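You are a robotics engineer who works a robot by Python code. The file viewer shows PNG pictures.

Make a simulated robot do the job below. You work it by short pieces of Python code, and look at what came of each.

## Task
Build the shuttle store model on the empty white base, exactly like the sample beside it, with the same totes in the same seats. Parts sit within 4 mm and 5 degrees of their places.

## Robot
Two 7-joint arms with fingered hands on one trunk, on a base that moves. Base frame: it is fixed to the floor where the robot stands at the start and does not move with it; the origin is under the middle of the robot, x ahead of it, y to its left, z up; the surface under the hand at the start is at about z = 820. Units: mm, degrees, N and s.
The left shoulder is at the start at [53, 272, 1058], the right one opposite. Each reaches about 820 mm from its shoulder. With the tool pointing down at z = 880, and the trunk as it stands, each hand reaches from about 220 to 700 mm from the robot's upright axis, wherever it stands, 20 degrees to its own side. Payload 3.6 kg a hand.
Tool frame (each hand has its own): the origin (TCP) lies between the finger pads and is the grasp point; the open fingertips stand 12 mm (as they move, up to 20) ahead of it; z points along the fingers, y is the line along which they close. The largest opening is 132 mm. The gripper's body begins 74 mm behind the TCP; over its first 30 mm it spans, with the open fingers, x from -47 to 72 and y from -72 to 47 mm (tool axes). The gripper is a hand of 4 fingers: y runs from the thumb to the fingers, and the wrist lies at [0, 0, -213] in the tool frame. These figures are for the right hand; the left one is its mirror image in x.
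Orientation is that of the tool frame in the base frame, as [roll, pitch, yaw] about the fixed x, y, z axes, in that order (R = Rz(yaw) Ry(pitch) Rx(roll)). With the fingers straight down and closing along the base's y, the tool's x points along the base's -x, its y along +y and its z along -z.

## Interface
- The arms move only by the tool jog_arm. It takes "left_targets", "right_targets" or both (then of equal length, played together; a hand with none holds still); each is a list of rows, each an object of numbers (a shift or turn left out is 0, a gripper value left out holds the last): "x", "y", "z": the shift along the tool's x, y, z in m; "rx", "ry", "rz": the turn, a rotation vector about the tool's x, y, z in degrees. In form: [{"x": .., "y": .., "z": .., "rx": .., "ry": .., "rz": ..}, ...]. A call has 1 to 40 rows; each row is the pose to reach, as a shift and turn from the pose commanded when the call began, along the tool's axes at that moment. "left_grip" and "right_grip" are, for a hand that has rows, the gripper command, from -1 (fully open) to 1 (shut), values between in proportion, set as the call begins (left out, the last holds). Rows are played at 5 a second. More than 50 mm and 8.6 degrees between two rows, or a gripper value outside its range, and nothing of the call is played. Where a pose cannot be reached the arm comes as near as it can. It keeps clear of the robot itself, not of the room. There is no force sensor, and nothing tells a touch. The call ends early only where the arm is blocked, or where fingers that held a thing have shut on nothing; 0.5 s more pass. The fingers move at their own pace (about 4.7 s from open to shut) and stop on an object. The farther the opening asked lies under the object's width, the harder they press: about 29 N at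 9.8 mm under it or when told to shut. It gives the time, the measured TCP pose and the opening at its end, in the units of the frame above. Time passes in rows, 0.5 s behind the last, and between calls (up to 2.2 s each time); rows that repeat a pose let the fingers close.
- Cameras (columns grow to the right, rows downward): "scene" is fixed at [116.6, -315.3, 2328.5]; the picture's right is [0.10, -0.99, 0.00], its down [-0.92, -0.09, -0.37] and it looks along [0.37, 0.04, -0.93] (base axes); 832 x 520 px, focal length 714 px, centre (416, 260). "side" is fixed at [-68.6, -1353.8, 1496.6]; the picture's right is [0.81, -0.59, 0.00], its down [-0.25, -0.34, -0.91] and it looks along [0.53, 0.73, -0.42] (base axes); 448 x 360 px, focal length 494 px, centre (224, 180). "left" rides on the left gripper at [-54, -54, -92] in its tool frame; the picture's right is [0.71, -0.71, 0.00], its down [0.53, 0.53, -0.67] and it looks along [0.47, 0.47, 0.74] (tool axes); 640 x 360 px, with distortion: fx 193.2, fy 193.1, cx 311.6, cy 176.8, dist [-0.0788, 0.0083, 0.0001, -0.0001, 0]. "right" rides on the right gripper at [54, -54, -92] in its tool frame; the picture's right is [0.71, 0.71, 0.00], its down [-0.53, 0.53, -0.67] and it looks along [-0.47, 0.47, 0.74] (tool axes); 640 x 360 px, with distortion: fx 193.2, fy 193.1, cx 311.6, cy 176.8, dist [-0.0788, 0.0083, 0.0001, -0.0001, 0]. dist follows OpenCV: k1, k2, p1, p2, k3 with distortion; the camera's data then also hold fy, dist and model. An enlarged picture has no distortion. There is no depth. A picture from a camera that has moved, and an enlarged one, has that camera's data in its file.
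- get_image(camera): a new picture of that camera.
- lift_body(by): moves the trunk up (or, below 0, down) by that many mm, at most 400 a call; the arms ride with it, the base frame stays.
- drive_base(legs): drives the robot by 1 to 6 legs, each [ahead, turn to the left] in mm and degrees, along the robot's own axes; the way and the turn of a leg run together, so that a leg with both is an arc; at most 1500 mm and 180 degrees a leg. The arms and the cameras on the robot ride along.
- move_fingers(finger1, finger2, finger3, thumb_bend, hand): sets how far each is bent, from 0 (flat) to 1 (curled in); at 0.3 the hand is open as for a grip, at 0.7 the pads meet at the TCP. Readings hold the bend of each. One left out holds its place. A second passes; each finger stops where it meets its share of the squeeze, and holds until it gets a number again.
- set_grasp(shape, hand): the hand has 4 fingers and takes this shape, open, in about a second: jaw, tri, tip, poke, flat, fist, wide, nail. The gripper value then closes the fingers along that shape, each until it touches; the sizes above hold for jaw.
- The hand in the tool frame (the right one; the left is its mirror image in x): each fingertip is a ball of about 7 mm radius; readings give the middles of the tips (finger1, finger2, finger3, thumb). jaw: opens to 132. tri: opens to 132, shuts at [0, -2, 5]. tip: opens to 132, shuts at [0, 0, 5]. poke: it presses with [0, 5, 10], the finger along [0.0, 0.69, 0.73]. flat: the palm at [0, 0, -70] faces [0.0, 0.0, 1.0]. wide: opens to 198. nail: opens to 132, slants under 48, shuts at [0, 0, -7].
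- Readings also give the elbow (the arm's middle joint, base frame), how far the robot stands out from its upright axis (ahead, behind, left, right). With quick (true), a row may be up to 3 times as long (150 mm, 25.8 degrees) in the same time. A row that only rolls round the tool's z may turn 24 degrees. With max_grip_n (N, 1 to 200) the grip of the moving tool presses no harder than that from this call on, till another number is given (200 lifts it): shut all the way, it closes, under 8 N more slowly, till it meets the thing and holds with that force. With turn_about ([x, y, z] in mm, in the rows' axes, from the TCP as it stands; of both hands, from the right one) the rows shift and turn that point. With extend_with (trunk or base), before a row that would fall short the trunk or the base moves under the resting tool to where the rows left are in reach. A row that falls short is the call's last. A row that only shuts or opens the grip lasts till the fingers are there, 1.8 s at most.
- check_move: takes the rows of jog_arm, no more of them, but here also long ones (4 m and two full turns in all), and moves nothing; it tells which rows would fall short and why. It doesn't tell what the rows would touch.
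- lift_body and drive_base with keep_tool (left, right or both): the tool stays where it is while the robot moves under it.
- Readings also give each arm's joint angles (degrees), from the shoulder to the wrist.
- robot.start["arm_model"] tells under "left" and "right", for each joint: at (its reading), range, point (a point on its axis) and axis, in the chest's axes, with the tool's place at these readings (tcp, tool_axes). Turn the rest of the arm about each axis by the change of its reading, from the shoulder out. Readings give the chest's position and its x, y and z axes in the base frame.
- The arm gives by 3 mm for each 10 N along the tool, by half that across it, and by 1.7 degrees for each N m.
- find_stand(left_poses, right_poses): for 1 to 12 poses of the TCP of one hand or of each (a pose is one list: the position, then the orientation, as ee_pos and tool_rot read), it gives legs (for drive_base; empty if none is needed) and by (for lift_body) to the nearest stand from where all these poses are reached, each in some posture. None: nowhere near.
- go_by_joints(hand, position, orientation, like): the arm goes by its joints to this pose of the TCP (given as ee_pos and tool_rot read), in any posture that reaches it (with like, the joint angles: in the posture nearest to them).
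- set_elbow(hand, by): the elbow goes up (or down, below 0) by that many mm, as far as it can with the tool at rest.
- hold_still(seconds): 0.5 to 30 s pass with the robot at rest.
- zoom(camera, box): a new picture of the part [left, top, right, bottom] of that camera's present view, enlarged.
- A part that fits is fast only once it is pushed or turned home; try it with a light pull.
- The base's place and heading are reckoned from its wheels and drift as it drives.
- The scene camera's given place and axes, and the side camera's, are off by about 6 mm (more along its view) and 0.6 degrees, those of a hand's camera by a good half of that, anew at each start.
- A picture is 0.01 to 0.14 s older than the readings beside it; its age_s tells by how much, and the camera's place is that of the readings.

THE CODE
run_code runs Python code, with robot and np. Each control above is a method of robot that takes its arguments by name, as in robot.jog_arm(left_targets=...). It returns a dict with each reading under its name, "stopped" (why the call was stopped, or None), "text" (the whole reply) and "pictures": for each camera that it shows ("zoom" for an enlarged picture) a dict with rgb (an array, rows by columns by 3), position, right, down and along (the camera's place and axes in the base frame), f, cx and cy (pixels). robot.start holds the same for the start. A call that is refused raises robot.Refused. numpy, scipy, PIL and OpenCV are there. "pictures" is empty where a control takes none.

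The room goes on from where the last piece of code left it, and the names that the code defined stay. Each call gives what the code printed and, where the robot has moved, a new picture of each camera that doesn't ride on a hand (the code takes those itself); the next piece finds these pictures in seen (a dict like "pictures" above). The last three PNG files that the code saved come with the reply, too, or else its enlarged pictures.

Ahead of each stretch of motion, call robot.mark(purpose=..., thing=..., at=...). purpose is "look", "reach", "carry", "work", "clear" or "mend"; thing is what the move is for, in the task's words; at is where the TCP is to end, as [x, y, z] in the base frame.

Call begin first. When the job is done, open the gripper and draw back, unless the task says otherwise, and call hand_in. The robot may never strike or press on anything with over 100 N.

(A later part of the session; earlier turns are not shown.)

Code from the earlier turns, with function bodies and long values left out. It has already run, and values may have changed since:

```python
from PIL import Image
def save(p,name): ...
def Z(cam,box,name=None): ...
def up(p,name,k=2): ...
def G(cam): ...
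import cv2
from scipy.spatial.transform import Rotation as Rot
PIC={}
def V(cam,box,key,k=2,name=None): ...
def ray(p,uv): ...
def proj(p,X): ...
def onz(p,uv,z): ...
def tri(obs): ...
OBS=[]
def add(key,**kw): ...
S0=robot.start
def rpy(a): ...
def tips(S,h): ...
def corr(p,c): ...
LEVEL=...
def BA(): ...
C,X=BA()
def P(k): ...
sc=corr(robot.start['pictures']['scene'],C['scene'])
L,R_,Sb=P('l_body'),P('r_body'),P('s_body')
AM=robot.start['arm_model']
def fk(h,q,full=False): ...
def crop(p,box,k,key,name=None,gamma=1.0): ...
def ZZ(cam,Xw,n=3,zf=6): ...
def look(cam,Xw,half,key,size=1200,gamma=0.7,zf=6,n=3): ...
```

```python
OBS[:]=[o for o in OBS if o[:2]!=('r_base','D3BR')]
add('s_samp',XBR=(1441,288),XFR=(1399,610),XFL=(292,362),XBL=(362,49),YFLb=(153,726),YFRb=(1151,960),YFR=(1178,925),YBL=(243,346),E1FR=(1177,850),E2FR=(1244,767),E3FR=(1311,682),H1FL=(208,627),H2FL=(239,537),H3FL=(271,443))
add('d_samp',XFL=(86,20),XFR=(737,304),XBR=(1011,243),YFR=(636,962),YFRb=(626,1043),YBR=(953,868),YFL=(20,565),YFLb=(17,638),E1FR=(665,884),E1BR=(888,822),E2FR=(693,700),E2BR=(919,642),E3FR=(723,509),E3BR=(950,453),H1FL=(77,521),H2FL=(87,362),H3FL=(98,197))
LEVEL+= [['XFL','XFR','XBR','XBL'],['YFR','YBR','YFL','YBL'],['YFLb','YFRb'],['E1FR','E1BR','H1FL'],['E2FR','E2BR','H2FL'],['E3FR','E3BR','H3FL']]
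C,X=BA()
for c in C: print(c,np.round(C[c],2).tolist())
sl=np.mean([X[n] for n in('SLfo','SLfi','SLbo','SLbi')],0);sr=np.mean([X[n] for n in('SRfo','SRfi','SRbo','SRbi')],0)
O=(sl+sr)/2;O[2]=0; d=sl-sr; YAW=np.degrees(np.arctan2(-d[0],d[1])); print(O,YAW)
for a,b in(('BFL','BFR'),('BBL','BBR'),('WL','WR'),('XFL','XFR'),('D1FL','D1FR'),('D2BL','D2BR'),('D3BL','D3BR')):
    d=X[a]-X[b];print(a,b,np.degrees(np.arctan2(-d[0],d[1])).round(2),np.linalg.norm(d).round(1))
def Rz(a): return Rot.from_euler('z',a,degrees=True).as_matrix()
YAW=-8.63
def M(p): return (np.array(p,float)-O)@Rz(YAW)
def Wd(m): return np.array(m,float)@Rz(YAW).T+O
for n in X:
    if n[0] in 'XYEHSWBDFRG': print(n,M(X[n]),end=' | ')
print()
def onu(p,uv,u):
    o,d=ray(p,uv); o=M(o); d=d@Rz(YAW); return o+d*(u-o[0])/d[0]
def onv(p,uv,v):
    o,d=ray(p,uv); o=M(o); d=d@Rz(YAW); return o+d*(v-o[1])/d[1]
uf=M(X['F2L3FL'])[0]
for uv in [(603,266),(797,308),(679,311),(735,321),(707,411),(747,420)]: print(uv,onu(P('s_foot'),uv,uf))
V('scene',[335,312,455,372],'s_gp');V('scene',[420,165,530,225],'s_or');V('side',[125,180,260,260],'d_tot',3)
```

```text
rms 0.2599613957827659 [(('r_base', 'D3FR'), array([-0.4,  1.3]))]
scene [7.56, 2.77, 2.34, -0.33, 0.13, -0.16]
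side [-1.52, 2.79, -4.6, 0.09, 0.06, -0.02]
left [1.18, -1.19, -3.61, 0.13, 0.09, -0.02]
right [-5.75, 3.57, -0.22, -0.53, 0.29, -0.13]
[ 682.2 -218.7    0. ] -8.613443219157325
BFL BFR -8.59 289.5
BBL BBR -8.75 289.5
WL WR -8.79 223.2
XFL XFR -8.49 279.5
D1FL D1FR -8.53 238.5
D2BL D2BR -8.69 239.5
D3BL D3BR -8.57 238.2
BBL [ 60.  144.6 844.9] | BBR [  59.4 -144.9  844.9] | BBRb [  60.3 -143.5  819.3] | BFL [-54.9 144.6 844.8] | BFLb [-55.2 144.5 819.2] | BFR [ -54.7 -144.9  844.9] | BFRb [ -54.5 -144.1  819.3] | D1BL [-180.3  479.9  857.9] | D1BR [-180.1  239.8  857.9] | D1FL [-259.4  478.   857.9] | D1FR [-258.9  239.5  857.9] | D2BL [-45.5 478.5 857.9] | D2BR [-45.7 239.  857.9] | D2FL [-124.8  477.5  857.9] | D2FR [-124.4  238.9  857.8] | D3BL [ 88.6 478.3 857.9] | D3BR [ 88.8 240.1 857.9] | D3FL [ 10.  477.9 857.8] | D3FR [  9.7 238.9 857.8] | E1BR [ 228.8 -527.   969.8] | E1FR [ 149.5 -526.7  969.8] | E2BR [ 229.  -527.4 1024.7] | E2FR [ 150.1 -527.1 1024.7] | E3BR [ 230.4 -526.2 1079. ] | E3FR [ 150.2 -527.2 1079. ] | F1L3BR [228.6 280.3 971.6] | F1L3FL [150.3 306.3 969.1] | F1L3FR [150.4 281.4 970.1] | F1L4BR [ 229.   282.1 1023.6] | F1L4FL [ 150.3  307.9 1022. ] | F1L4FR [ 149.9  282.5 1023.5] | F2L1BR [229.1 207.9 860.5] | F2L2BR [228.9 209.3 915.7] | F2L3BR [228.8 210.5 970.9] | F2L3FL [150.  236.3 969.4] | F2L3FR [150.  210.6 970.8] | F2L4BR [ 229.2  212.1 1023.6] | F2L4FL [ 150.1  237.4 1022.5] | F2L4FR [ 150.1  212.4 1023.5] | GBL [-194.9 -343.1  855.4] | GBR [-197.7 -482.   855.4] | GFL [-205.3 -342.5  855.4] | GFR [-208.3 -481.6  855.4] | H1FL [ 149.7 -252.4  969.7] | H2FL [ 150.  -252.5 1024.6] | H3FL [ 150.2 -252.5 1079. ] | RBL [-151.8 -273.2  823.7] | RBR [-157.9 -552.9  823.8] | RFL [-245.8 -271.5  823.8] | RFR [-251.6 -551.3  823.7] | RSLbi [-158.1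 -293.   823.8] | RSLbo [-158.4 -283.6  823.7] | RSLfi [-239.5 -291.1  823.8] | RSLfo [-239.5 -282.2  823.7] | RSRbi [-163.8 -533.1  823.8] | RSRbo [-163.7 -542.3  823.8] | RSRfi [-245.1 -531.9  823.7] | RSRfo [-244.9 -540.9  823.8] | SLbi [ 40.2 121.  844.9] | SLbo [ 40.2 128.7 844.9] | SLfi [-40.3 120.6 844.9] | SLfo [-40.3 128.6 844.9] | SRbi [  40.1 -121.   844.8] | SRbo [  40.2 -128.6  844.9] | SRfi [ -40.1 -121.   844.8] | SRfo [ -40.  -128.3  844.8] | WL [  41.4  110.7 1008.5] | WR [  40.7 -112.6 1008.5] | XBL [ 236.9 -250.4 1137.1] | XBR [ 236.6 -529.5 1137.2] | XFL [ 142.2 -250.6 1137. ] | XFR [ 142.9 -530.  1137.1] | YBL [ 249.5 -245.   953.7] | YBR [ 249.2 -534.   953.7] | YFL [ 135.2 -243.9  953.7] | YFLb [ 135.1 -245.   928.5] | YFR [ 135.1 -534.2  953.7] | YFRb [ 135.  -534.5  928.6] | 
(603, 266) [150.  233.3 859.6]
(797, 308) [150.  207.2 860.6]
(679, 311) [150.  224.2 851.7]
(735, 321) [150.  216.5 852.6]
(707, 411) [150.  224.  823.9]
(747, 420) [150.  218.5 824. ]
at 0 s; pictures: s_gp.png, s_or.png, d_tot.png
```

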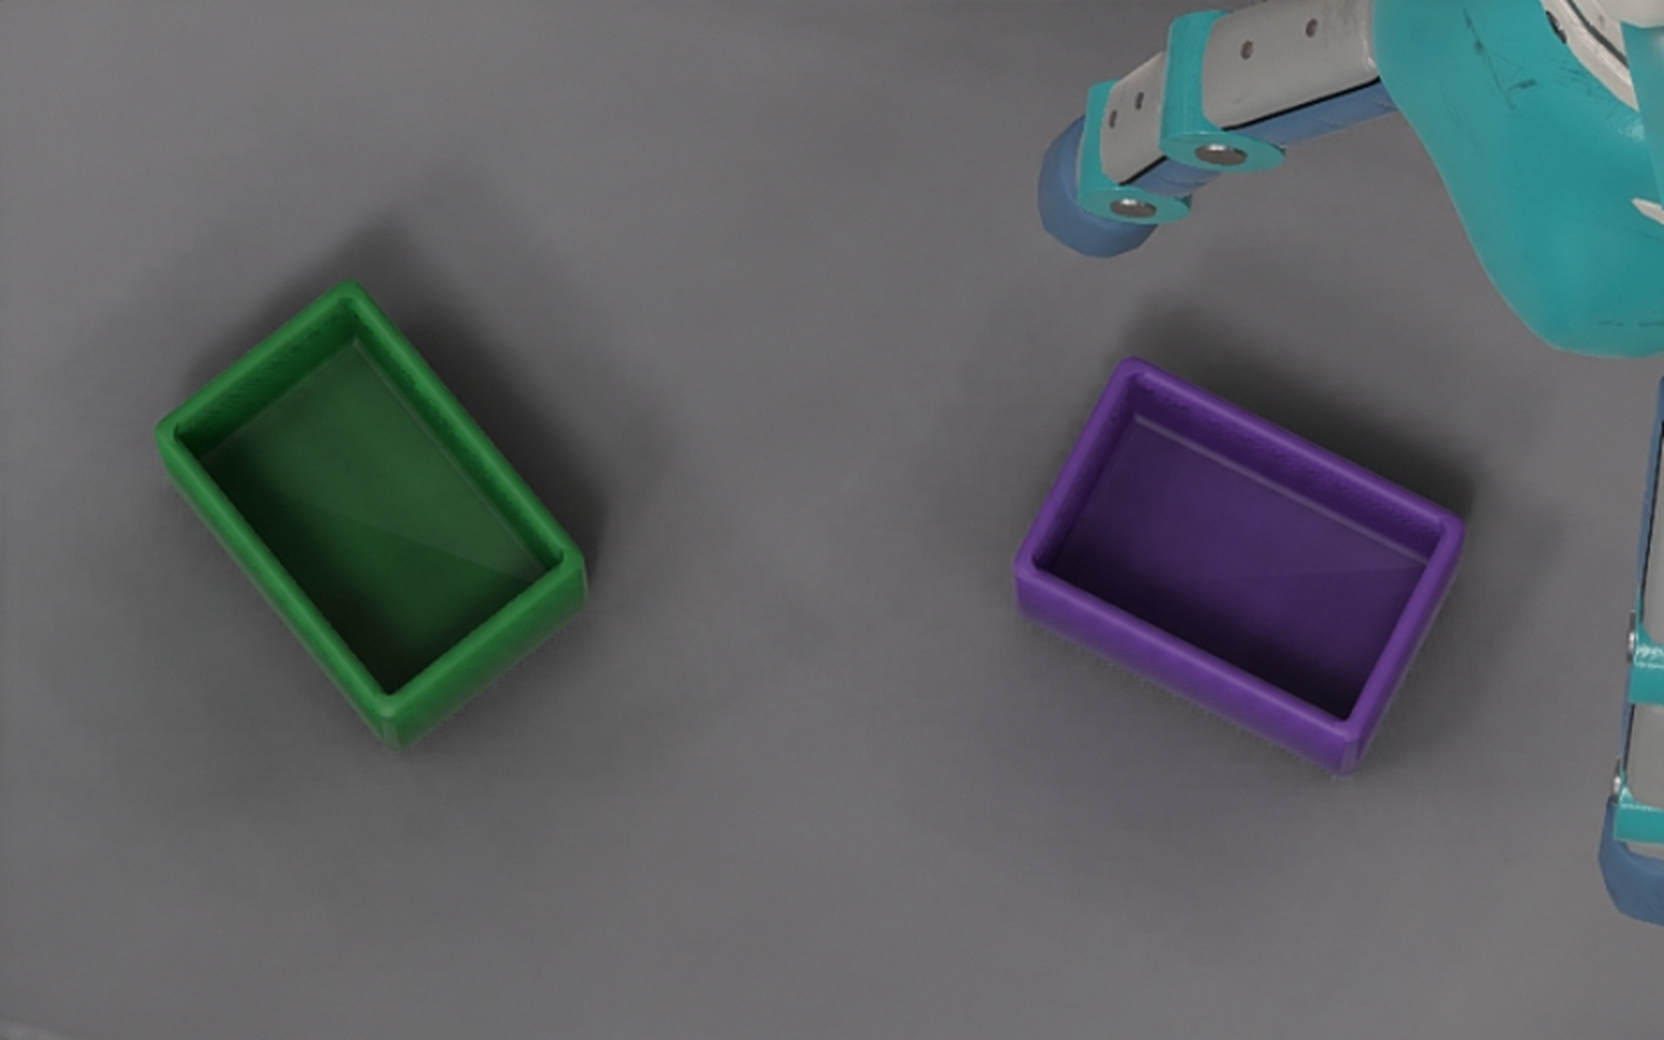

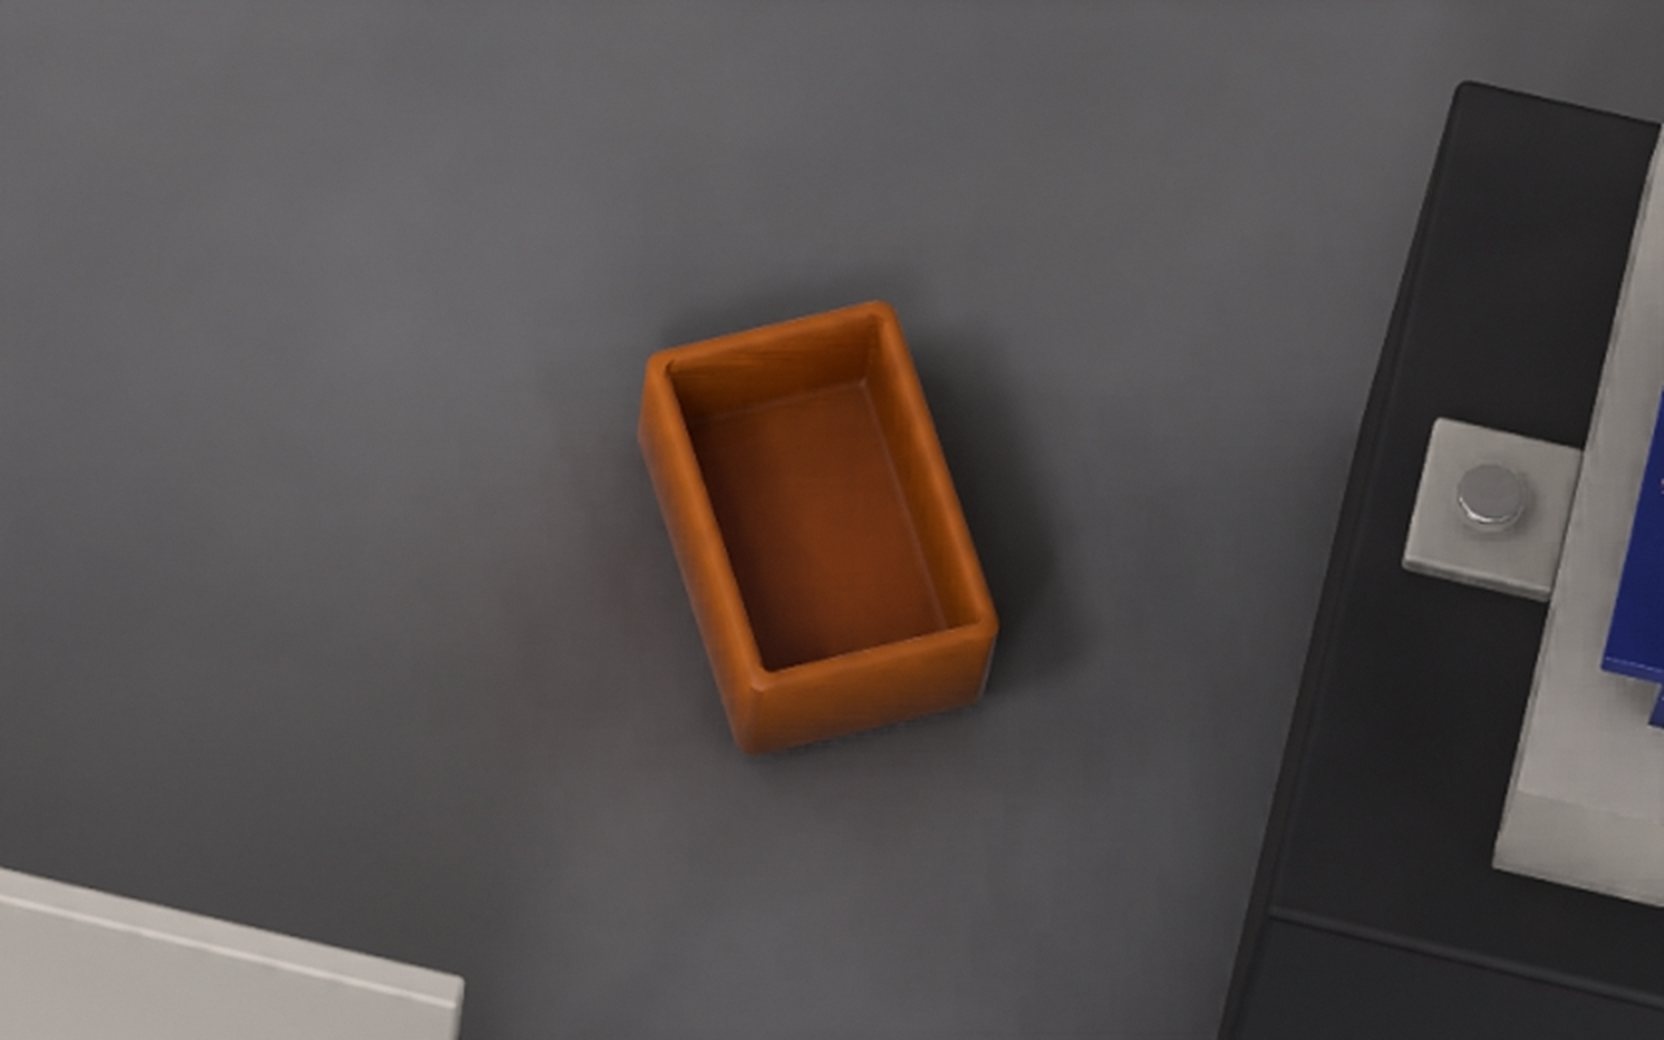

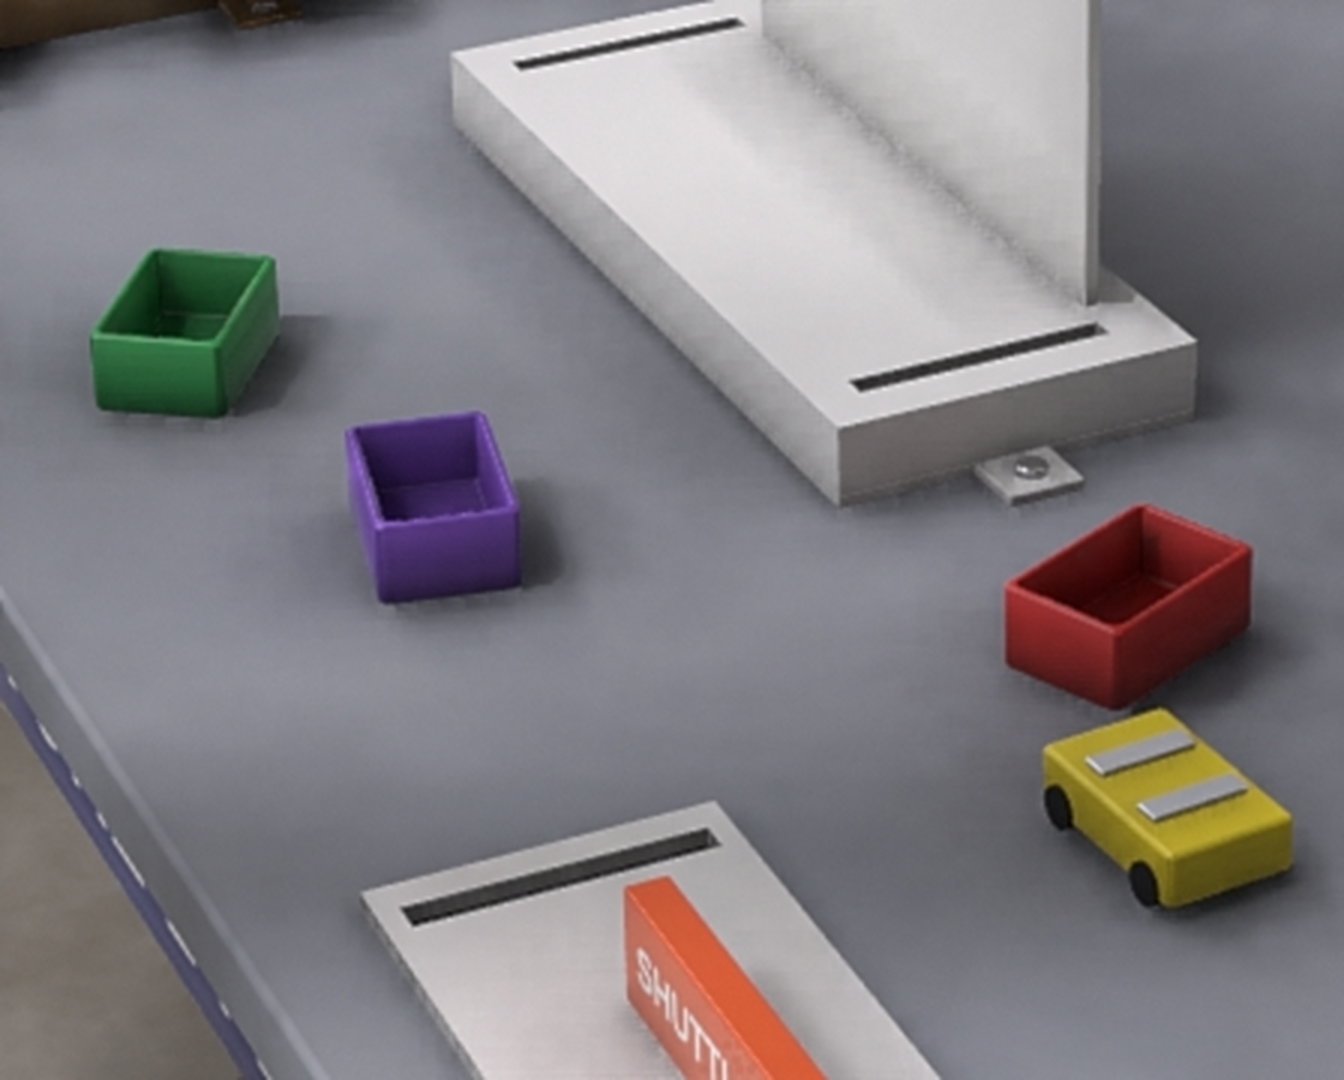

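```python
def rect(pts):
    pts=np.array(pts)[:,:2]; c=pts.mean(0)
    a=(pts[1]-pts[0]+pts[2]-pts[3])/2; b=(pts[3]-pts[0]+pts[2]-pts[1])/2
    la,lb=np.linalg.norm(a),np.linalg.norm(b)
    if lb>la: a,b,la,lb=b,a,lb,la
    w=lambda x:(x+90)%180-90
    y1=w(np.degrees(np.arctan2(a[1],a[0]))); y2=y1+w(np.degrees(np.arctan2(b[1],b[0]))+90-y1)
    return np.array([c[0],c[1],(y1*la**2+y2*lb**2)/(la**2+lb**2),la,lb])
def rz(k,uvs,z): return rect([M(onz(P(k),uv,z)) for uv in uvs])
T={}
T['green']=rz('s_gp',[(349,277),(586,556),(389,718),(153,430)],843.5)
T['purple']=rz('s_gp',[(1127,353),(1468,522),(1354,742),(1012,566)],843.5)
T['orange']=rz('s_or',[(648,355),(887,297),(1001,629),(755,690)],843.5)
T['red']=rz('d_tot',[(1003,586),(1145,503),(1254,546),(1116,634)],843.5)
T['black']=rect([M(X[n]) for n in('KFL','KBL','KBR','KFR')]);print(X['KFL'])
sh=[M(tri([(P('s_roof'),a),(P('d_tot'),b)])[0]) for a,b in[((586,256),(1164,707)),((748,283),(1294,815)),((735,379),(1168,858)),((571,351),(1042,750))]];print(sh)
T['shuttle']=rect(sh)
print(T)
print('red',[M(tri([(P('s_roof'),a),(P('d_tot'),b)])[0]) for a,b in[((484,76),(1254,546)),((516,228),(1116,634))]],[M(onz(P('d_tot'),uv,843.5)) for uv in [(1254,546),(1116,634)]])
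print('green',rz('d_tot',[(155,248),(277,256),(220,343),(89,336)],843.5))
print('seat1',rz('s_deck',[(704,67),(806,91),(754,227),(651,203)],855),'seat4',rz('s_deck',[(1102,161),(1206,185),(1159,325),(1054,301)],855))
print('deck bottom',onv(P('d_deck'),(277,893),239),onv(P('d_deck'),(783,800),239),onv(P('d_deck'),(1252,714),239),'plate top',onv(P('d_deck'),(275,877),239),onv(P('d_deck'),(782,784),239))
print('sample deck front',onv(P('d_samp'),(625,850),-510),onv(P('d_samp'),(648,671),-510),onz(P('s_samp'),(1115,831),970)@np.eye(3),M(onz(P('s_samp'),(1115,831),970)),M(onz(P('s_samp'),(1247,662),1079.3)))
print('tongue top',onv(P('d_fr'),(572,167),225),onv(P('d_fr'),(853,130),225))
def ik(h,pos,Rt,q0,it=40):
    m=AM[h]; lo,hi=np.array(m['range']).T; q=np.clip(np.array(q0,float),lo,hi)
    for i in range(it):
        p,Rr,pts,axs=fk(h,q,True)
        e=np.concatenate([(pos-p)/300,cv2.Rodrigues(Rt@Rr.T)[0].ravel()])
        if np.abs(e).max()<1.5e-3: return q,True
        J=np.vstack([np.cross(axs,p-pts).T/300,axs.T])
        for _ in range(2):
            dq=np.degrees(J.T@np.linalg.solve(J@J.T+2e-3*np.eye(6),e))
            bad=((q>=hi)&(dq>0))|((q<=lo)&(dq<0))
            if not bad.any(): break
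            J[:,bad]=0
        dq*=min(1,25/max(1e-9,np.abs(dq).max()))
        q=np.clip(q+dq,lo,hi)
    return q,False
for e in (2,12,25,35,45,60,90,120,144):
    p,Rr,pts,axs=fk('left',[0,0,0,e,0,0,0],True); print(e,np.linalg.norm(pts[5]-pts[1]).round(),end='; ')
```

```text
[ 611.5 -620.8  843.3]
[array([ -40.7, -304.7,  836.9]), array([ -36.7, -363.8,  837.3]), array([ -73.3, -366. ,  837.1]), array([ -76.9, -306.7,  835.5])]
{'green': array([-189.4,   18.7,   54.5,   58.5,   38.7]), 'purple': array([-163.5, -113. ,   77.1,   59. ,   38.5]), 'orange': array([ 212.2, -136.8,   29.6,   58.8,   38.7]), 'red': array([ -18.9, -248.1,   22.5,   59.4,   37.5]), 'black': array([  25.4, -414.1,   23.2,   58.8,   37.9]), 'shuttle': array([ -56.9, -335.3,  -86.5,   59.3,   36.5])}
red [array([  15.5, -253.8,  843.6]), array([ -39.3, -277.2,  843.6])] [array([  15.8, -253.7,  843.5]), array([ -39. , -277. ,  843.5])]
green [-188.7   19.5   53.7   58.1   38.2]
seat1 [ 49.6 442.5   0.7  61.7  43. ] seat4 [ 49.8 275.4   0.9  62.3  43. ]
deck bottom [-259.7  239.   849.7] [-124.1  239.   849.2] [ 10.5 239.  848.7] plate top [-259.8  239.   854.2] [-124.   239.   853.8]
sample deck front [ 149.7 -510.   972.3] [ 149.4 -510.  1026. ] [ 755.1 -744.9  970. ] [ 151.  -509.3  970. ] [ 151.3 -510.2 1079.3]
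tongue top [ 149.8  225.  1035.3] [ 227.1  225.  1034.7]
2 601.0; 12 603.0; 25 598.0; 35 590.0; 45 577.0; 60 549.0; 90 466.0; 120 351.0; 144 242.0;
at 0 s; pictures: none, as the robot has not moved
```

```python
def fkv(h,Q):
    m=AM[h]; n=len(Q); Rr=np.tile(np.eye(3),(n,1,1)); t=np.zeros((n,3)); pts=[];axs=[]
    for i in range(7):
        p=np.array(m['point'][i]);a=np.array(m['axis'][i]);a=a/np.linalg.norm(a)
        pts.append(Rr@p+t);axs.append(Rr@a)
        Ri=Rot.from_rotvec(a*np.radians(Q[:,i:i+1]-m['at'][i])).as_matrix()
        t=t+np.einsum('nij,nj->ni',Rr,p-Ri@p); Rr=Rr@Ri
    return np.stack(pts,1),np.stack(axs,1)
rng=np.random.default_rng(0); lo,hi=np.array(AM['left']['range']).T
CH=np.array(S0['chest axes']).T
vox=np.full((56,60,36),-99.); velb=np.zeros(vox.shape+(3,))
for rep in range(12):
    Q=rng.uniform(lo,hi,(300000,7));Q[:,4:]=0;Q[:,3]=rng.uniform(20,144,len(Q))
    pts,axs=fkv('left',Q); pts=pts@CH.T; axs=axs@CH.T
    w=pts[:,5];e=pts[:,3];s=pts[:,1]; fa=-axs[:,4]
    q6=np.degrees(np.arccos(-fa[:,2]))
    mg=np.min([Q[:,0]-lo[0],hi[0]-Q[:,0],Q[:,1]-lo[1],hi[1]-Q[:,1],147-abs(Q[:,2]),144-Q[:,3],Q[:,3]-15,115-q6],0)
    def dbox(p): return np.linalg.norm(np.maximum(np.abs(p-[0,0,-60])-[120,190,130],0),axis=1)
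    cl=np.min([dbox(s+(e-s)*k) for k in(.35,.7,1)]+[dbox(e+(w-e)*k) for k in(.5,1)]+[dbox(w-[0,0,150])-30],0)
    ok=(mg>0)&(cl>55)&(e[:,2]>w[:,2]-70)
    idx=np.floor((w-[-700,-500,-600])/25).astype(int)
    ok&=(idx>=0).all(1)&(idx<vox.shape).all(1)
    np.maximum.at(vox,tuple(idx[ok].T),mg[ok])
for dz in (-225,-125,-25,100):
    print('wrist z rel chest',dz,' rows x=650..150, cols y=750..-200')
    for x in range(650,100,-50): print(x,' '.join('%3d'%vox[(x+700)//25,(y+500)//25,(dz+600)//25] if vox[(x+700)//25,(y+500)//25,(dz+600)//25]>0 else '  .' for y in range(750,-250,-50)))
```

```text
code14:17: RuntimeWarning: invalid value encountered in arccos
  q6=np.degrees(np.arccos(-fa[:,2]))
wrist z rel chest -225  rows x=650..150, cols y=750..-200
650   .   .   .   .   .   .   .   .   .   .   .   .   .   .   .   .   .   .   .   .
600   .   .   .   .   .   .   .   .   .   6   5   .   .   .   .   .   .   .   .   .
550   .   .   .   .   .   5  24  34  37  39  41  38  35  28  18   .   .   .   .   .
500   .   .   .   .  27  39  49  53  52  53  54  51  50  45  39  29   .   .   .   .
450   .   .  14  32  45  54  48  56  55  55  50  54  51  52  47  35  28   .   .   .
400   .  10  34  51  56  62  54  51  49  48  46  46  50  49  47  40  31   .   .   .
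350   .  34  50  61  62  53  48  42  40  37  34  39  41  46  47  42  34  24   .   .
300  26  46  59  60  53  44  39  33  29  28  27  28  30  35  43  38  34  24   .   .
250  37  55  57  54  45  39  33  25  21  19  19  20  22  27  33  38  33  24   .   .
200  44  56  55  49  40  32  24  19  15  12  11  13  16  20  28  35  29  22   .   .
150  52  53  48  44  34  26  20  14   9   7   7   8   9  17  23  30   .  20   .   .
wrist z rel chest -125  rows x=650..150, cols y=750..-200
650   .   .   .   .   .   .   .   .   .   .   .   .   .   .   .   .   .   .   .   .
600   .   .   .   .   .   .   8  22  26  31  30  29  26  14   .   .   .   .   .   .
550   .   .   .   .  15  29  42  46  47  45  45  46  45  44  34  22   .   .   .   .
500   .   .   .  28  41  49  50  47  48  45  49  48  49  47  46  38  30   .   .   .
450   .   .  34  47  51  53  52  52  46  46  48  41  46  49  49  42  34   .   .   .
400   .  33  46  54  53  51  48  43  38  38  36  39  39  42  45  44  38  28   .   .
350  27  46  55  54  49  42  36  31  27  25  25  26  29  34  39  46  39  31   .   .
300  41  52  51  51  44  35  30  21  18  15  15  17  19  25  31  39  38  28   .   .
250  47  51  50  45  37  28  20  13  10   7   6   7  10  16  23  31  37  29   .   .
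200  50  41  36  33  28  22  15   8   4   1   .   0   3   9  15  24  31  26   .   .
150  42  33  30  27  22  15   9   2   .   .   .   .   .   .   .   .   .   .   .   .
wrist z rel chest -25  rows x=650..150, cols y=750..-200
650   .   .   .   .   .   .   .   .   .   .   .   .   .   .   .   .   .   .   .   .
600   .   .   .   .   .   .  20  30  32  37  38  37  32  24  12   .   .   .   .   .
550   .   .   .   .  25  38  40  42  38  42  44  42  43  44  38  30   .   .   .   .
500   .   .  16  34  40  43  43  44  41  45  45  46  45  44  45  41  33   .   .   .
450   .  18  38  43  43  45  45  42  44  45  43  40  46  44  45  44  37  27   .   .
400  12  39  44  45  44  46  41  38  34  32  31  33  35  39  47  47  43  30   .   .
350  34  46  46  43  45  38  31  27  23  20  20  21  24  28  35  43  41  35   .   .
300  44  43  42  42  41  33  26  21  15  10   9  10  15  20  25  32  40  33   .   .
250  43  33  30  31  30  23  18  11   7   5   4   0   5  10  16  24  34  34   .   .
200  33  30  31  30  23  18  10   4   .   .   .   .   .   3  10  19  25  28   .   .
150  30  30  29  26  17  10   2   .   .   .   .   .   .   .   .   .   .   .   .   .
wrist z rel chest 100  rows x=650..150, cols y=750..-200
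650   .   .   .   .   .   .   .   .   .   .   .   .   .   .   .   .   .   .   .   .
600   .   .   .   .   .   .  13  24  30  29  27  26  25  21   5   .   .   .   .   .
550   .   .   .   .  18  27  31  29  34  28  35  32  29  33  34  27   .   .   .   .
500   .   .   8  27  30  30  34  33  34  34  36  38  37  31  37  37  34   .   .   .
450   .  11  28  29  30  32  32  29  36  36  37  37  40  40  36  39  38  24   .   .
400   .  27  30  31  29  32  33  33  33  34  34  34  37  41  39  42  42  35   .   .
350  24  30  30  30  32  31  31  28  23  23  23  24  26  31  38  40  42  36   .   .
300  28  31  34  35  34  30  27  24  22  17  14  14  17  21  28  34  42  40   .   .
250  31  33  36  37  32  23  18  16  12  10  10   8   7  13  18  26  37  40   .   .
200  33  37  39  35  26  15  13   6   3   1   0   2   .   4  13  21  30  30   .   .
150  37  41  40  32  20  12   3   .   .   .   .   .   .   .   .   .   .   .   .   .
at 0 s; pictures: none, as the robot has not moved
```

```python
from scipy.ndimage import map_coordinates, gaussian_filter
vs=gaussian_filter(np.maximum(vox,-10),0.6)
DC={1:(-219.6,359.2),2:(-85.1,358.6),3:(49.3,358.8)}
def seat(d,s): return (DC[d][0],DC[d][1]+(2.5-s)*55.8)
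def marg(st,pts,h='left'):
    u,v,hd,lift=st; p=(np.array(pts,float)+[0,0,213]-[u,v,1024.5+lift])@Rz(hd)-[18.4,0,0]
    if h=='right': p[:,1]*=-1
    return map_coordinates(vs,((p-[-700,-500,-600])/25).T,order=1,mode='nearest')
def clear(st): 
    return -279-max((Rz(st[2])@[a,b,0])[0] for a,b in[(135,190),(135,-190),(150,0)])-st[0]
import itertools
for (bot,mid,top) in itertools.permutations((1,2,3)):
    A=[(*T[k][:2],845) for k in('black','orange','red','shuttle')]+[(*seat(*s),880) for s in[(top,4),(mid,4),(bot,1),(mid,2)]]+[(190,295,1035),(190,295,1080),(190,225,1080),(0,125,1035),(0,-125,1035)]
    best=[]
    for hd in range(-90,-15,5):
      for cl in (15,35,60):
        u=clear((0,0,hd))-cl
        for v in range(-260,100,15):
            for lift in(60,100,140):
                st=(u,v,hd,lift);best.append((marg(st,A).min(),st))
    best.sort(reverse=True); print((bot,mid,top),[(round(a),np.round(b).tolist()) for a,b in best[:3]],marg(best[0][1],A))
    B=[(*T[k][:2],845) for k in('green','purple')]+[(*seat(*s),880) for s in[(bot,3),(top,1)]]+[(*DC[d],855) for d in(1,2,3)]+[(u,0,z) for u in(-110,-25) for z in(870,980)]
    Rr=[(-202,-412,850),(0,0,1060),(0,0,1090)]
    best=[]
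    for hd in range(-30,35,5):
      for cl in (15,35,60,90,130):
        u=clear((0,0,hd))-cl
        for v in range(-260,160,15):
                st=(u,v,hd,100);best.append((min(marg(st,B).min(),marg(st,Rr,'right').min()),st))
    best.sort(reverse=True); print('   B',[(round(a),np.round(b).tolist()) for a,b in best[:3]],marg(best[0][1],B),marg(best[0][1],Rr,'right'))
print(M([2.8,-.6,0]))
```

```text
(1, 2, 3) [(25, [-571.0, -65.0, -60.0, 140.0]), (24, [-544.0, -110.0, -45.0, 140.0]), (24, [-546.0, -110.0, -50.0, 140.0])] [36.7 40.4 43.5 48.8 31.2 27.2 33.3 42.1 28.9 24.7 34.1 25.1 31. ]
   B [(16, [-520.0, -35.0, 5.0, 100.0]), (15, [-520.0, -20.0, 5.0, 100.0]), (15, [-559.0, 10.0, 0.0, 100.0])] [33.4 29.3 16.7 27.5 19.2 44.8 38.3 45.3 43.7 43.  39.5] [16.1 30.6 28.4]
(1, 3, 2) [(25, [-571.0, -65.0, -60.0, 140.0]), (24, [-544.0, -110.0, -45.0, 140.0]), (24, [-546.0, -110.0, -50.0, 140.0])] [36.7 40.4 43.5 48.8 27.2 31.2 33.3 36.6 28.9 24.7 34.1 25.1 31. ]
   B [(18, [-560.0, -20.0, 5.0, 100.0]), (16, [-520.0, -35.0, 5.0, 100.0]), (16, [-560.0, -35.0, 5.0, 100.0])] [42.2 18.3 22.4 44.2 25.4 46.2 18.9 43.2 42.4 33.5 32.5] [23.3 24.3 20.3]
(2, 1, 3) [(21, [-546.0, -125.0, -60.0, 140.0]), (21, [-527.0, -155.0, -55.0, 140.0]), (20, [-527.0, -140.0, -55.0, 140.0])] [48.7 52.1 30.9 38.5 35.5 22.  32.9 31.1 26.1 20.6 33.8 25.2 21.6]
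   B [(18, [-520.0, -20.0, 5.0, 100.0]), (17, [-519.0, -35.0, 0.0, 100.0]), (16, [-520.0, -35.0, 5.0, 100.0])] [35.4 23.  42.  30.1 17.9 44.  38.9 45.  43.1 41.  39.5] [17.8 30.9 29.9]
(2, 3, 1) [(21, [-546.0, -125.0, -60.0, 140.0]), (21, [-527.0, -155.0, -55.0, 140.0]), (20, [-527.0, -140.0, -55.0, 140.0])] [48.7 52.1 30.9 38.5 22.  35.5 32.9 38.8 26.1 20.6 33.8 25.2 21.6]
   B [(18, [-560.0, -20.0, 5.0, 100.0]), (18, [-520.0, -20.0, 5.0, 100.0]), (17, [-519.0, -35.0, 0.0, 100.0])] [42.2 18.3 44.  32.7 25.4 46.2 18.9 43.2 42.4 33.5 32.5] [23.3 24.3 20.3]
(3, 1, 2) [(21, [-546.0, -125.0, -60.0, 140.0]), (21, [-527.0, -155.0, -55.0, 140.0]), (20, [-527.0, -140.0, -55.0, 140.0])] [48.7 52.1 30.9 38.5 34.4 22.  34.  31.1 26.1 20.6 33.8 25.2 21.6]
   B [(18, [-560.0, -20.0, 5.0, 100.0]), (18, [-520.0, -20.0, 5.0, 100.0]), (17, [-519.0, -35.0, 0.0, 100.0])] [42.2 18.3 22.8 44.2 25.4 46.2 18.9 43.2 42.4 33.5 32.5] [23.3 24.3 20.3]
(3, 2, 1) [(21, [-546.0, -125.0, -60.0, 140.0]), (21, [-527.0, -155.0, -55.0, 140.0]), (20, [-527.0, -140.0, -55.0, 140.0])] [48.7 52.1 30.9 38.5 22.  34.4 34.  38.7 26.1 20.6 33.8 25.2 21.6]
   B [(18, [-560.0, -20.0, 5.0, 100.0]), (18, [-520.0, -20.0, 5.0, 100.0]), (17, [-519.0, -35.0, 0.0, 100.0])] [42.2 18.3 22.8 32.7 25.4 46.2 18.9 43.2 42.4 33.5 32.5] [23.3 24.3 20.3]
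[-704.4  113.7    0. ]
at 0 s; pictures: none, as the robot has not moved
```

```python
for (bot,mid,top) in [(1,2,3),(1,3,2),(2,3,1),(3,2,1),(2,1,3),(3,1,2)]:
    A=[(*T[k][:2],845) for k in('black','orange','red','shuttle')]+[(*seat(*s),880) for s in[(top,4),(mid,4),(bot,1),(mid,2)]]+[(190,295,1035),(190,295,1080),(190,225,1080),(0,125,1035),(0,-125,1035)]
    B=[(*T[k][:2],845) for k in('green','purple')]+[(*seat(*s),880) for s in[(bot,3),(top,1)]]+[(*DC[d],855) for d in(1,2,3)]+[(u,0,z) for u in(-110,-25) for z in(870,980)]
    Rr=[(-202,-412,850),(0,0,1060),(0,0,1090)]
    best=[]
    for u in range(-580,-505,10):
      for v in range(-110,0,10):
        for lift in (110,140,170):
          a=max((marg((u,v,hd,lift),A).min(),hd) for hd in range(-75,-35,3))
          b=max((marg((u,v,hd,lift),B).min(),hd) for hd in range(-21,24,3))
          c=max((marg((u,v,hd,lift),Rr,'right').min(),hd) for hd in range(-21,24,3))
          best.append((round(min(a[0],b[0]),1),u,v,lift,np.round([a,b,c]).tolist(),round(marg((u,v,b[1],lift),Rr,'right').min())))
    best.sort(reverse=True); print((bot,mid,top)); [print('  ',b) for b in best[:3]]
```

```text
(1, 2, 3)
   (np.float64(22.8), -550, -100, 170, [[24.0, -48.0], [23.0, -9.0], [16.0, 9.0]], -10)
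   (np.float64(22.6), -560, -100, 170, [[25.0, -51.0], [23.0, -12.0], [16.0, 12.0]], -10)
   (np.float64(22.6), -570, -80, 170, [[25.0, -57.0], [23.0, -12.0], [19.0, 12.0]], -10)
(1, 3, 2)
   (np.float64(25.2), -560, -100, 170, [[25.0, -51.0], [26.0, -6.0], [16.0, 12.0]], -10)
   (np.float64(24.9), -550, -110, 140, [[25.0, -51.0], [26.0, -3.0], [13.0, 12.0]], -10)
   (np.float64(24.9), -570, -80, 170, [[25.0, -57.0], [25.0, -6.0], [19.0, 12.0]], -10)
(2, 3, 1)
   (np.float64(21.9), -560, -100, 170, [[22.0, -63.0], [28.0, -6.0], [16.0, 12.0]], -10)
   (np.float64(21.8), -570, -80, 170, [[22.0, -69.0], [28.0, -9.0], [19.0, 12.0]], -10)
   (np.float64(21.7), -560, -90, 170, [[22.0, -66.0], [29.0, -6.0], [18.0, 9.0]], -10)
(3, 2, 1)
   (np.float64(21.9), -560, -100, 170, [[22.0, -63.0], [28.0, -6.0], [16.0, 12.0]], -10)
   (np.float64(21.8), -570, -80, 170, [[22.0, -69.0], [28.0, -9.0], [19.0, 12.0]], -10)
   (np.float64(21.7), -560, -90, 170, [[22.0, -66.0], [29.0, -6.0], [18.0, 9.0]], -10)
(2, 1, 3)
   (np.float64(21.9), -560, -100, 170, [[22.0, -63.0], [23.0, -12.0], [16.0, 12.0]], -10)
   (np.float64(21.8), -570, -80, 170, [[22.0, -69.0], [24.0, -12.0], [19.0, 12.0]], -10)
   (np.float64(21.7), -560, -90, 170, [[22.0, -66.0], [24.0, -12.0], [18.0, 9.0]], -10)
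(3, 1, 2)
   (np.float64(21.9), -560, -100, 170, [[22.0, -63.0], [28.0, -6.0], [16.0, 12.0]], -10)
   (np.float64(21.8), -570, -80, 170, [[22.0, -69.0], [28.0, -9.0], [19.0, 12.0]], -10)
   (np.float64(21.7), -560, -90, 170, [[22.0, -66.0], [29.0, -6.0], [18.0, 9.0]], -10)
at 0 s; pictures: none, as the robot has not moved
```

```python
from PIL import ImageDraw
def grid(ims,ncol,name,w=None):
    H=max(i.shape[0] for i in ims);W=max(i.shape[1] for i in ims); nr=-(-len(ims)//ncol)
    out=np.zeros((nr*H,ncol*W,3),np.uint8)
    for k,i in enumerate(ims): out[(k//ncol)*H:(k//ncol)*H+i.shape[0],(k%ncol)*W:(k%ncol)*W+i.shape[1]]=i
    im=Image.fromarray(out)
    if w: im=im.resize((w,int(im.height*w/im.width)),Image.LANCZOS)
    im.save(name)
def sph(p,Xw,r):
    d=Xw-p['position'];L=np.linalg.norm(d);d/=L;a=np.cross(d,[0,0.3,1.]);a/=np.linalg.norm(a);b=np.cross(d,a)
    t=np.linspace(0,2*np.pi,40)[:,None]; rr=r*L/np.sqrt(L*L-r*r)
    return proj(p,Xw+rr*(a*np.cos(t)+b*np.sin(t)))
def dots(im,uv,col=(255,0,0),r=1):
    for u,v in uv:
        if abs(u)<1e4 and abs(v)<1e4: cv2.circle(im,(int((u-.5)*16),int((v-.5)*16)),int(r*16),col,-1,cv2.LINE_AA,4)
for h in('left','right'):
    ims=[]
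    for i in range(4):
        t=tips(S0,h)[i]; p=ZZ(h,t); PIC['%s_tip%d'%(h,i)]=p; im=p['rgb'].copy()
        dots(im,sph(corr(p,C[h]),t,7.)); dots(im,sph(p,t,7.),(255,255,0)); ims.append(im)
    grid(ims,2,h+'tips.png')
```

```text
at 0 s; pictures: lefttips.png, righttips.png
```

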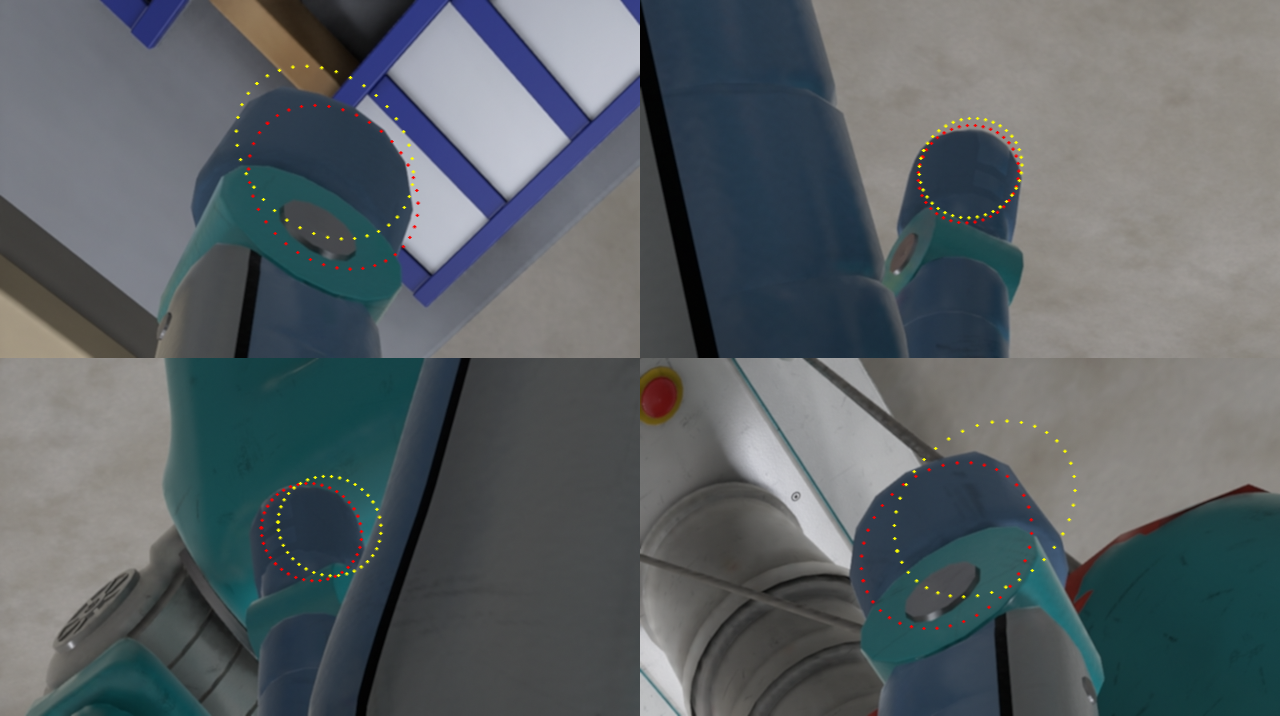

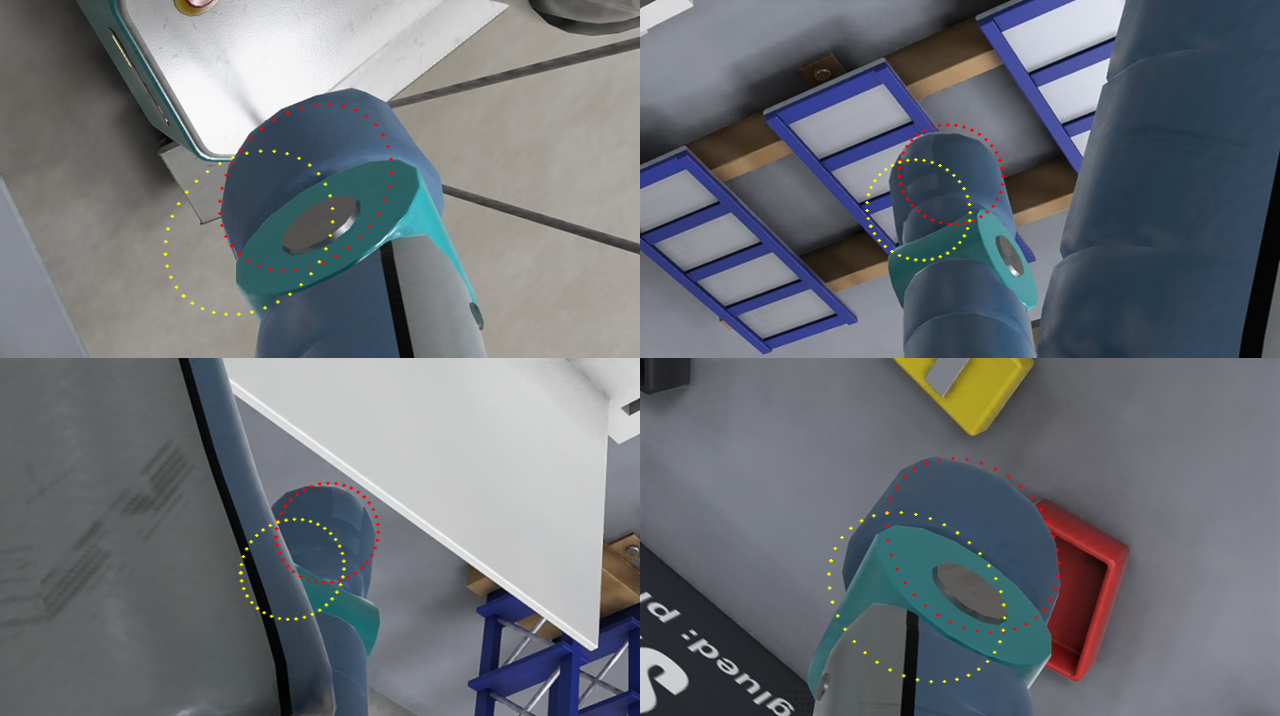

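```python
robot.mark(purpose='reach',thing='black tote',at=Wd([*T['black'][:2],846]).tolist())
S=robot.lift_body(by=160); print(S['text'])
S=robot.drive_base(legs=[[0,-63],[250,0]]); print(S['text'])
```

```text
clock: 2.5
left_ee_pos: [415.1, 54.5, 1395.9]
left_tool_rot: [-180.0, -0.1, 180.0]
left_finger_gap: 131.9
left_shape: jaw
left_bend: [0.3, 0.3, 0.3, 0.3]
left_fingertips: [[-73.0, 0.5, 5.1], [-0.2, 73.0, 4.9], [73.7, -0.7, 5.0], [-0.3, -73.7, 4.4]]
left_joint angles: [146.3, 25.6, -110.0, 38.2, -29.8, 115.2, -47.0]
left_elbow: [222.8, 217.0, 1468.4]
right_ee_pos: [452.6, -363.2, 1362.5]
right_tool_rot: [179.9, -0.1, 180.0]
right_finger_gap: 131.8
right_shape: jaw
right_bend: [0.3, 0.3, 0.3, 0.3]
right_fingertips: [[71.6, 0.1, 5.7], [0.8, 71.4, 4.5], [-72.1, 0.5, 5.0], [0.6, -73.1, 4.6]]
right_joint angles: [139.1, 63.9, -111.9, 57.3, -51.6, 114.9, 108.3]
right_elbow: [201.4, -421.8, 1438.9]
trunk travel left (down, up): [-461.0, 214.0]
robot x, y, heading: [2.8, -0.6, -0.3]
stands out: [533.0, 250.0, 338.0, 495.0]
chest position: [5.4, 0.5, 1183.8]
chest axes: [[0.9998, 0.0, -0.0188], [0.0, 1.0, 0.0003], [0.0188, -0.0003, 0.9998]]
clock: 7.8
left_ee_pos: [383.2, -560.4, 1396.2]
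left_tool_rot: [180.0, -0.1, 116.9]
left_finger_gap: 131.9
left_shape: jaw
left_bend: [0.3, 0.3, 0.3, 0.3]
left_fingertips: [[-73.0, 0.5, 5.1], [-0.2, 73.0, 4.9], [73.7, -0.7, 5.0], [-0.3, -73.7, 4.4]]
left_joint angles: [146.2, 25.2, -109.9, 37.5, -29.9, 115.5, -47.1]
left_elbow: [439.5, -317.6, 1465.9]
right_ee_pos: [29.2, -782.1, 1364.4]
right_tool_rot: [-180.0, 0.2, 116.9]
right_finger_gap: 131.8
right_shape: jaw
right_bend: [0.3, 0.3, 0.3, 0.3]
right_fingertips: [[71.6, 0.1, 5.7], [0.8, 71.4, 4.5], [-72.1, 0.5, 5.0], [0.6, -73.1, 4.6]]
right_joint angles: [139.0, 63.8, -111.8, 56.9, -51.8, 115.1, 108.1]
right_elbow: [-135.9, -585.2, 1439.1]
trunk travel left (down, up): [-461.0, 214.0]
robot x, y, heading: [147.9, -212.4, -63.1]
stands out: [533.0, 260.0, 339.0, 494.0]
chest position: [150.1, -217.3, 1183.9]
chest axes: [[0.4524, -0.8916, -0.0189], [0.8918, 0.4525, -0.0003], [0.0088, -0.0167, 0.9998]]
at 8 s; pictures: scene, side
```

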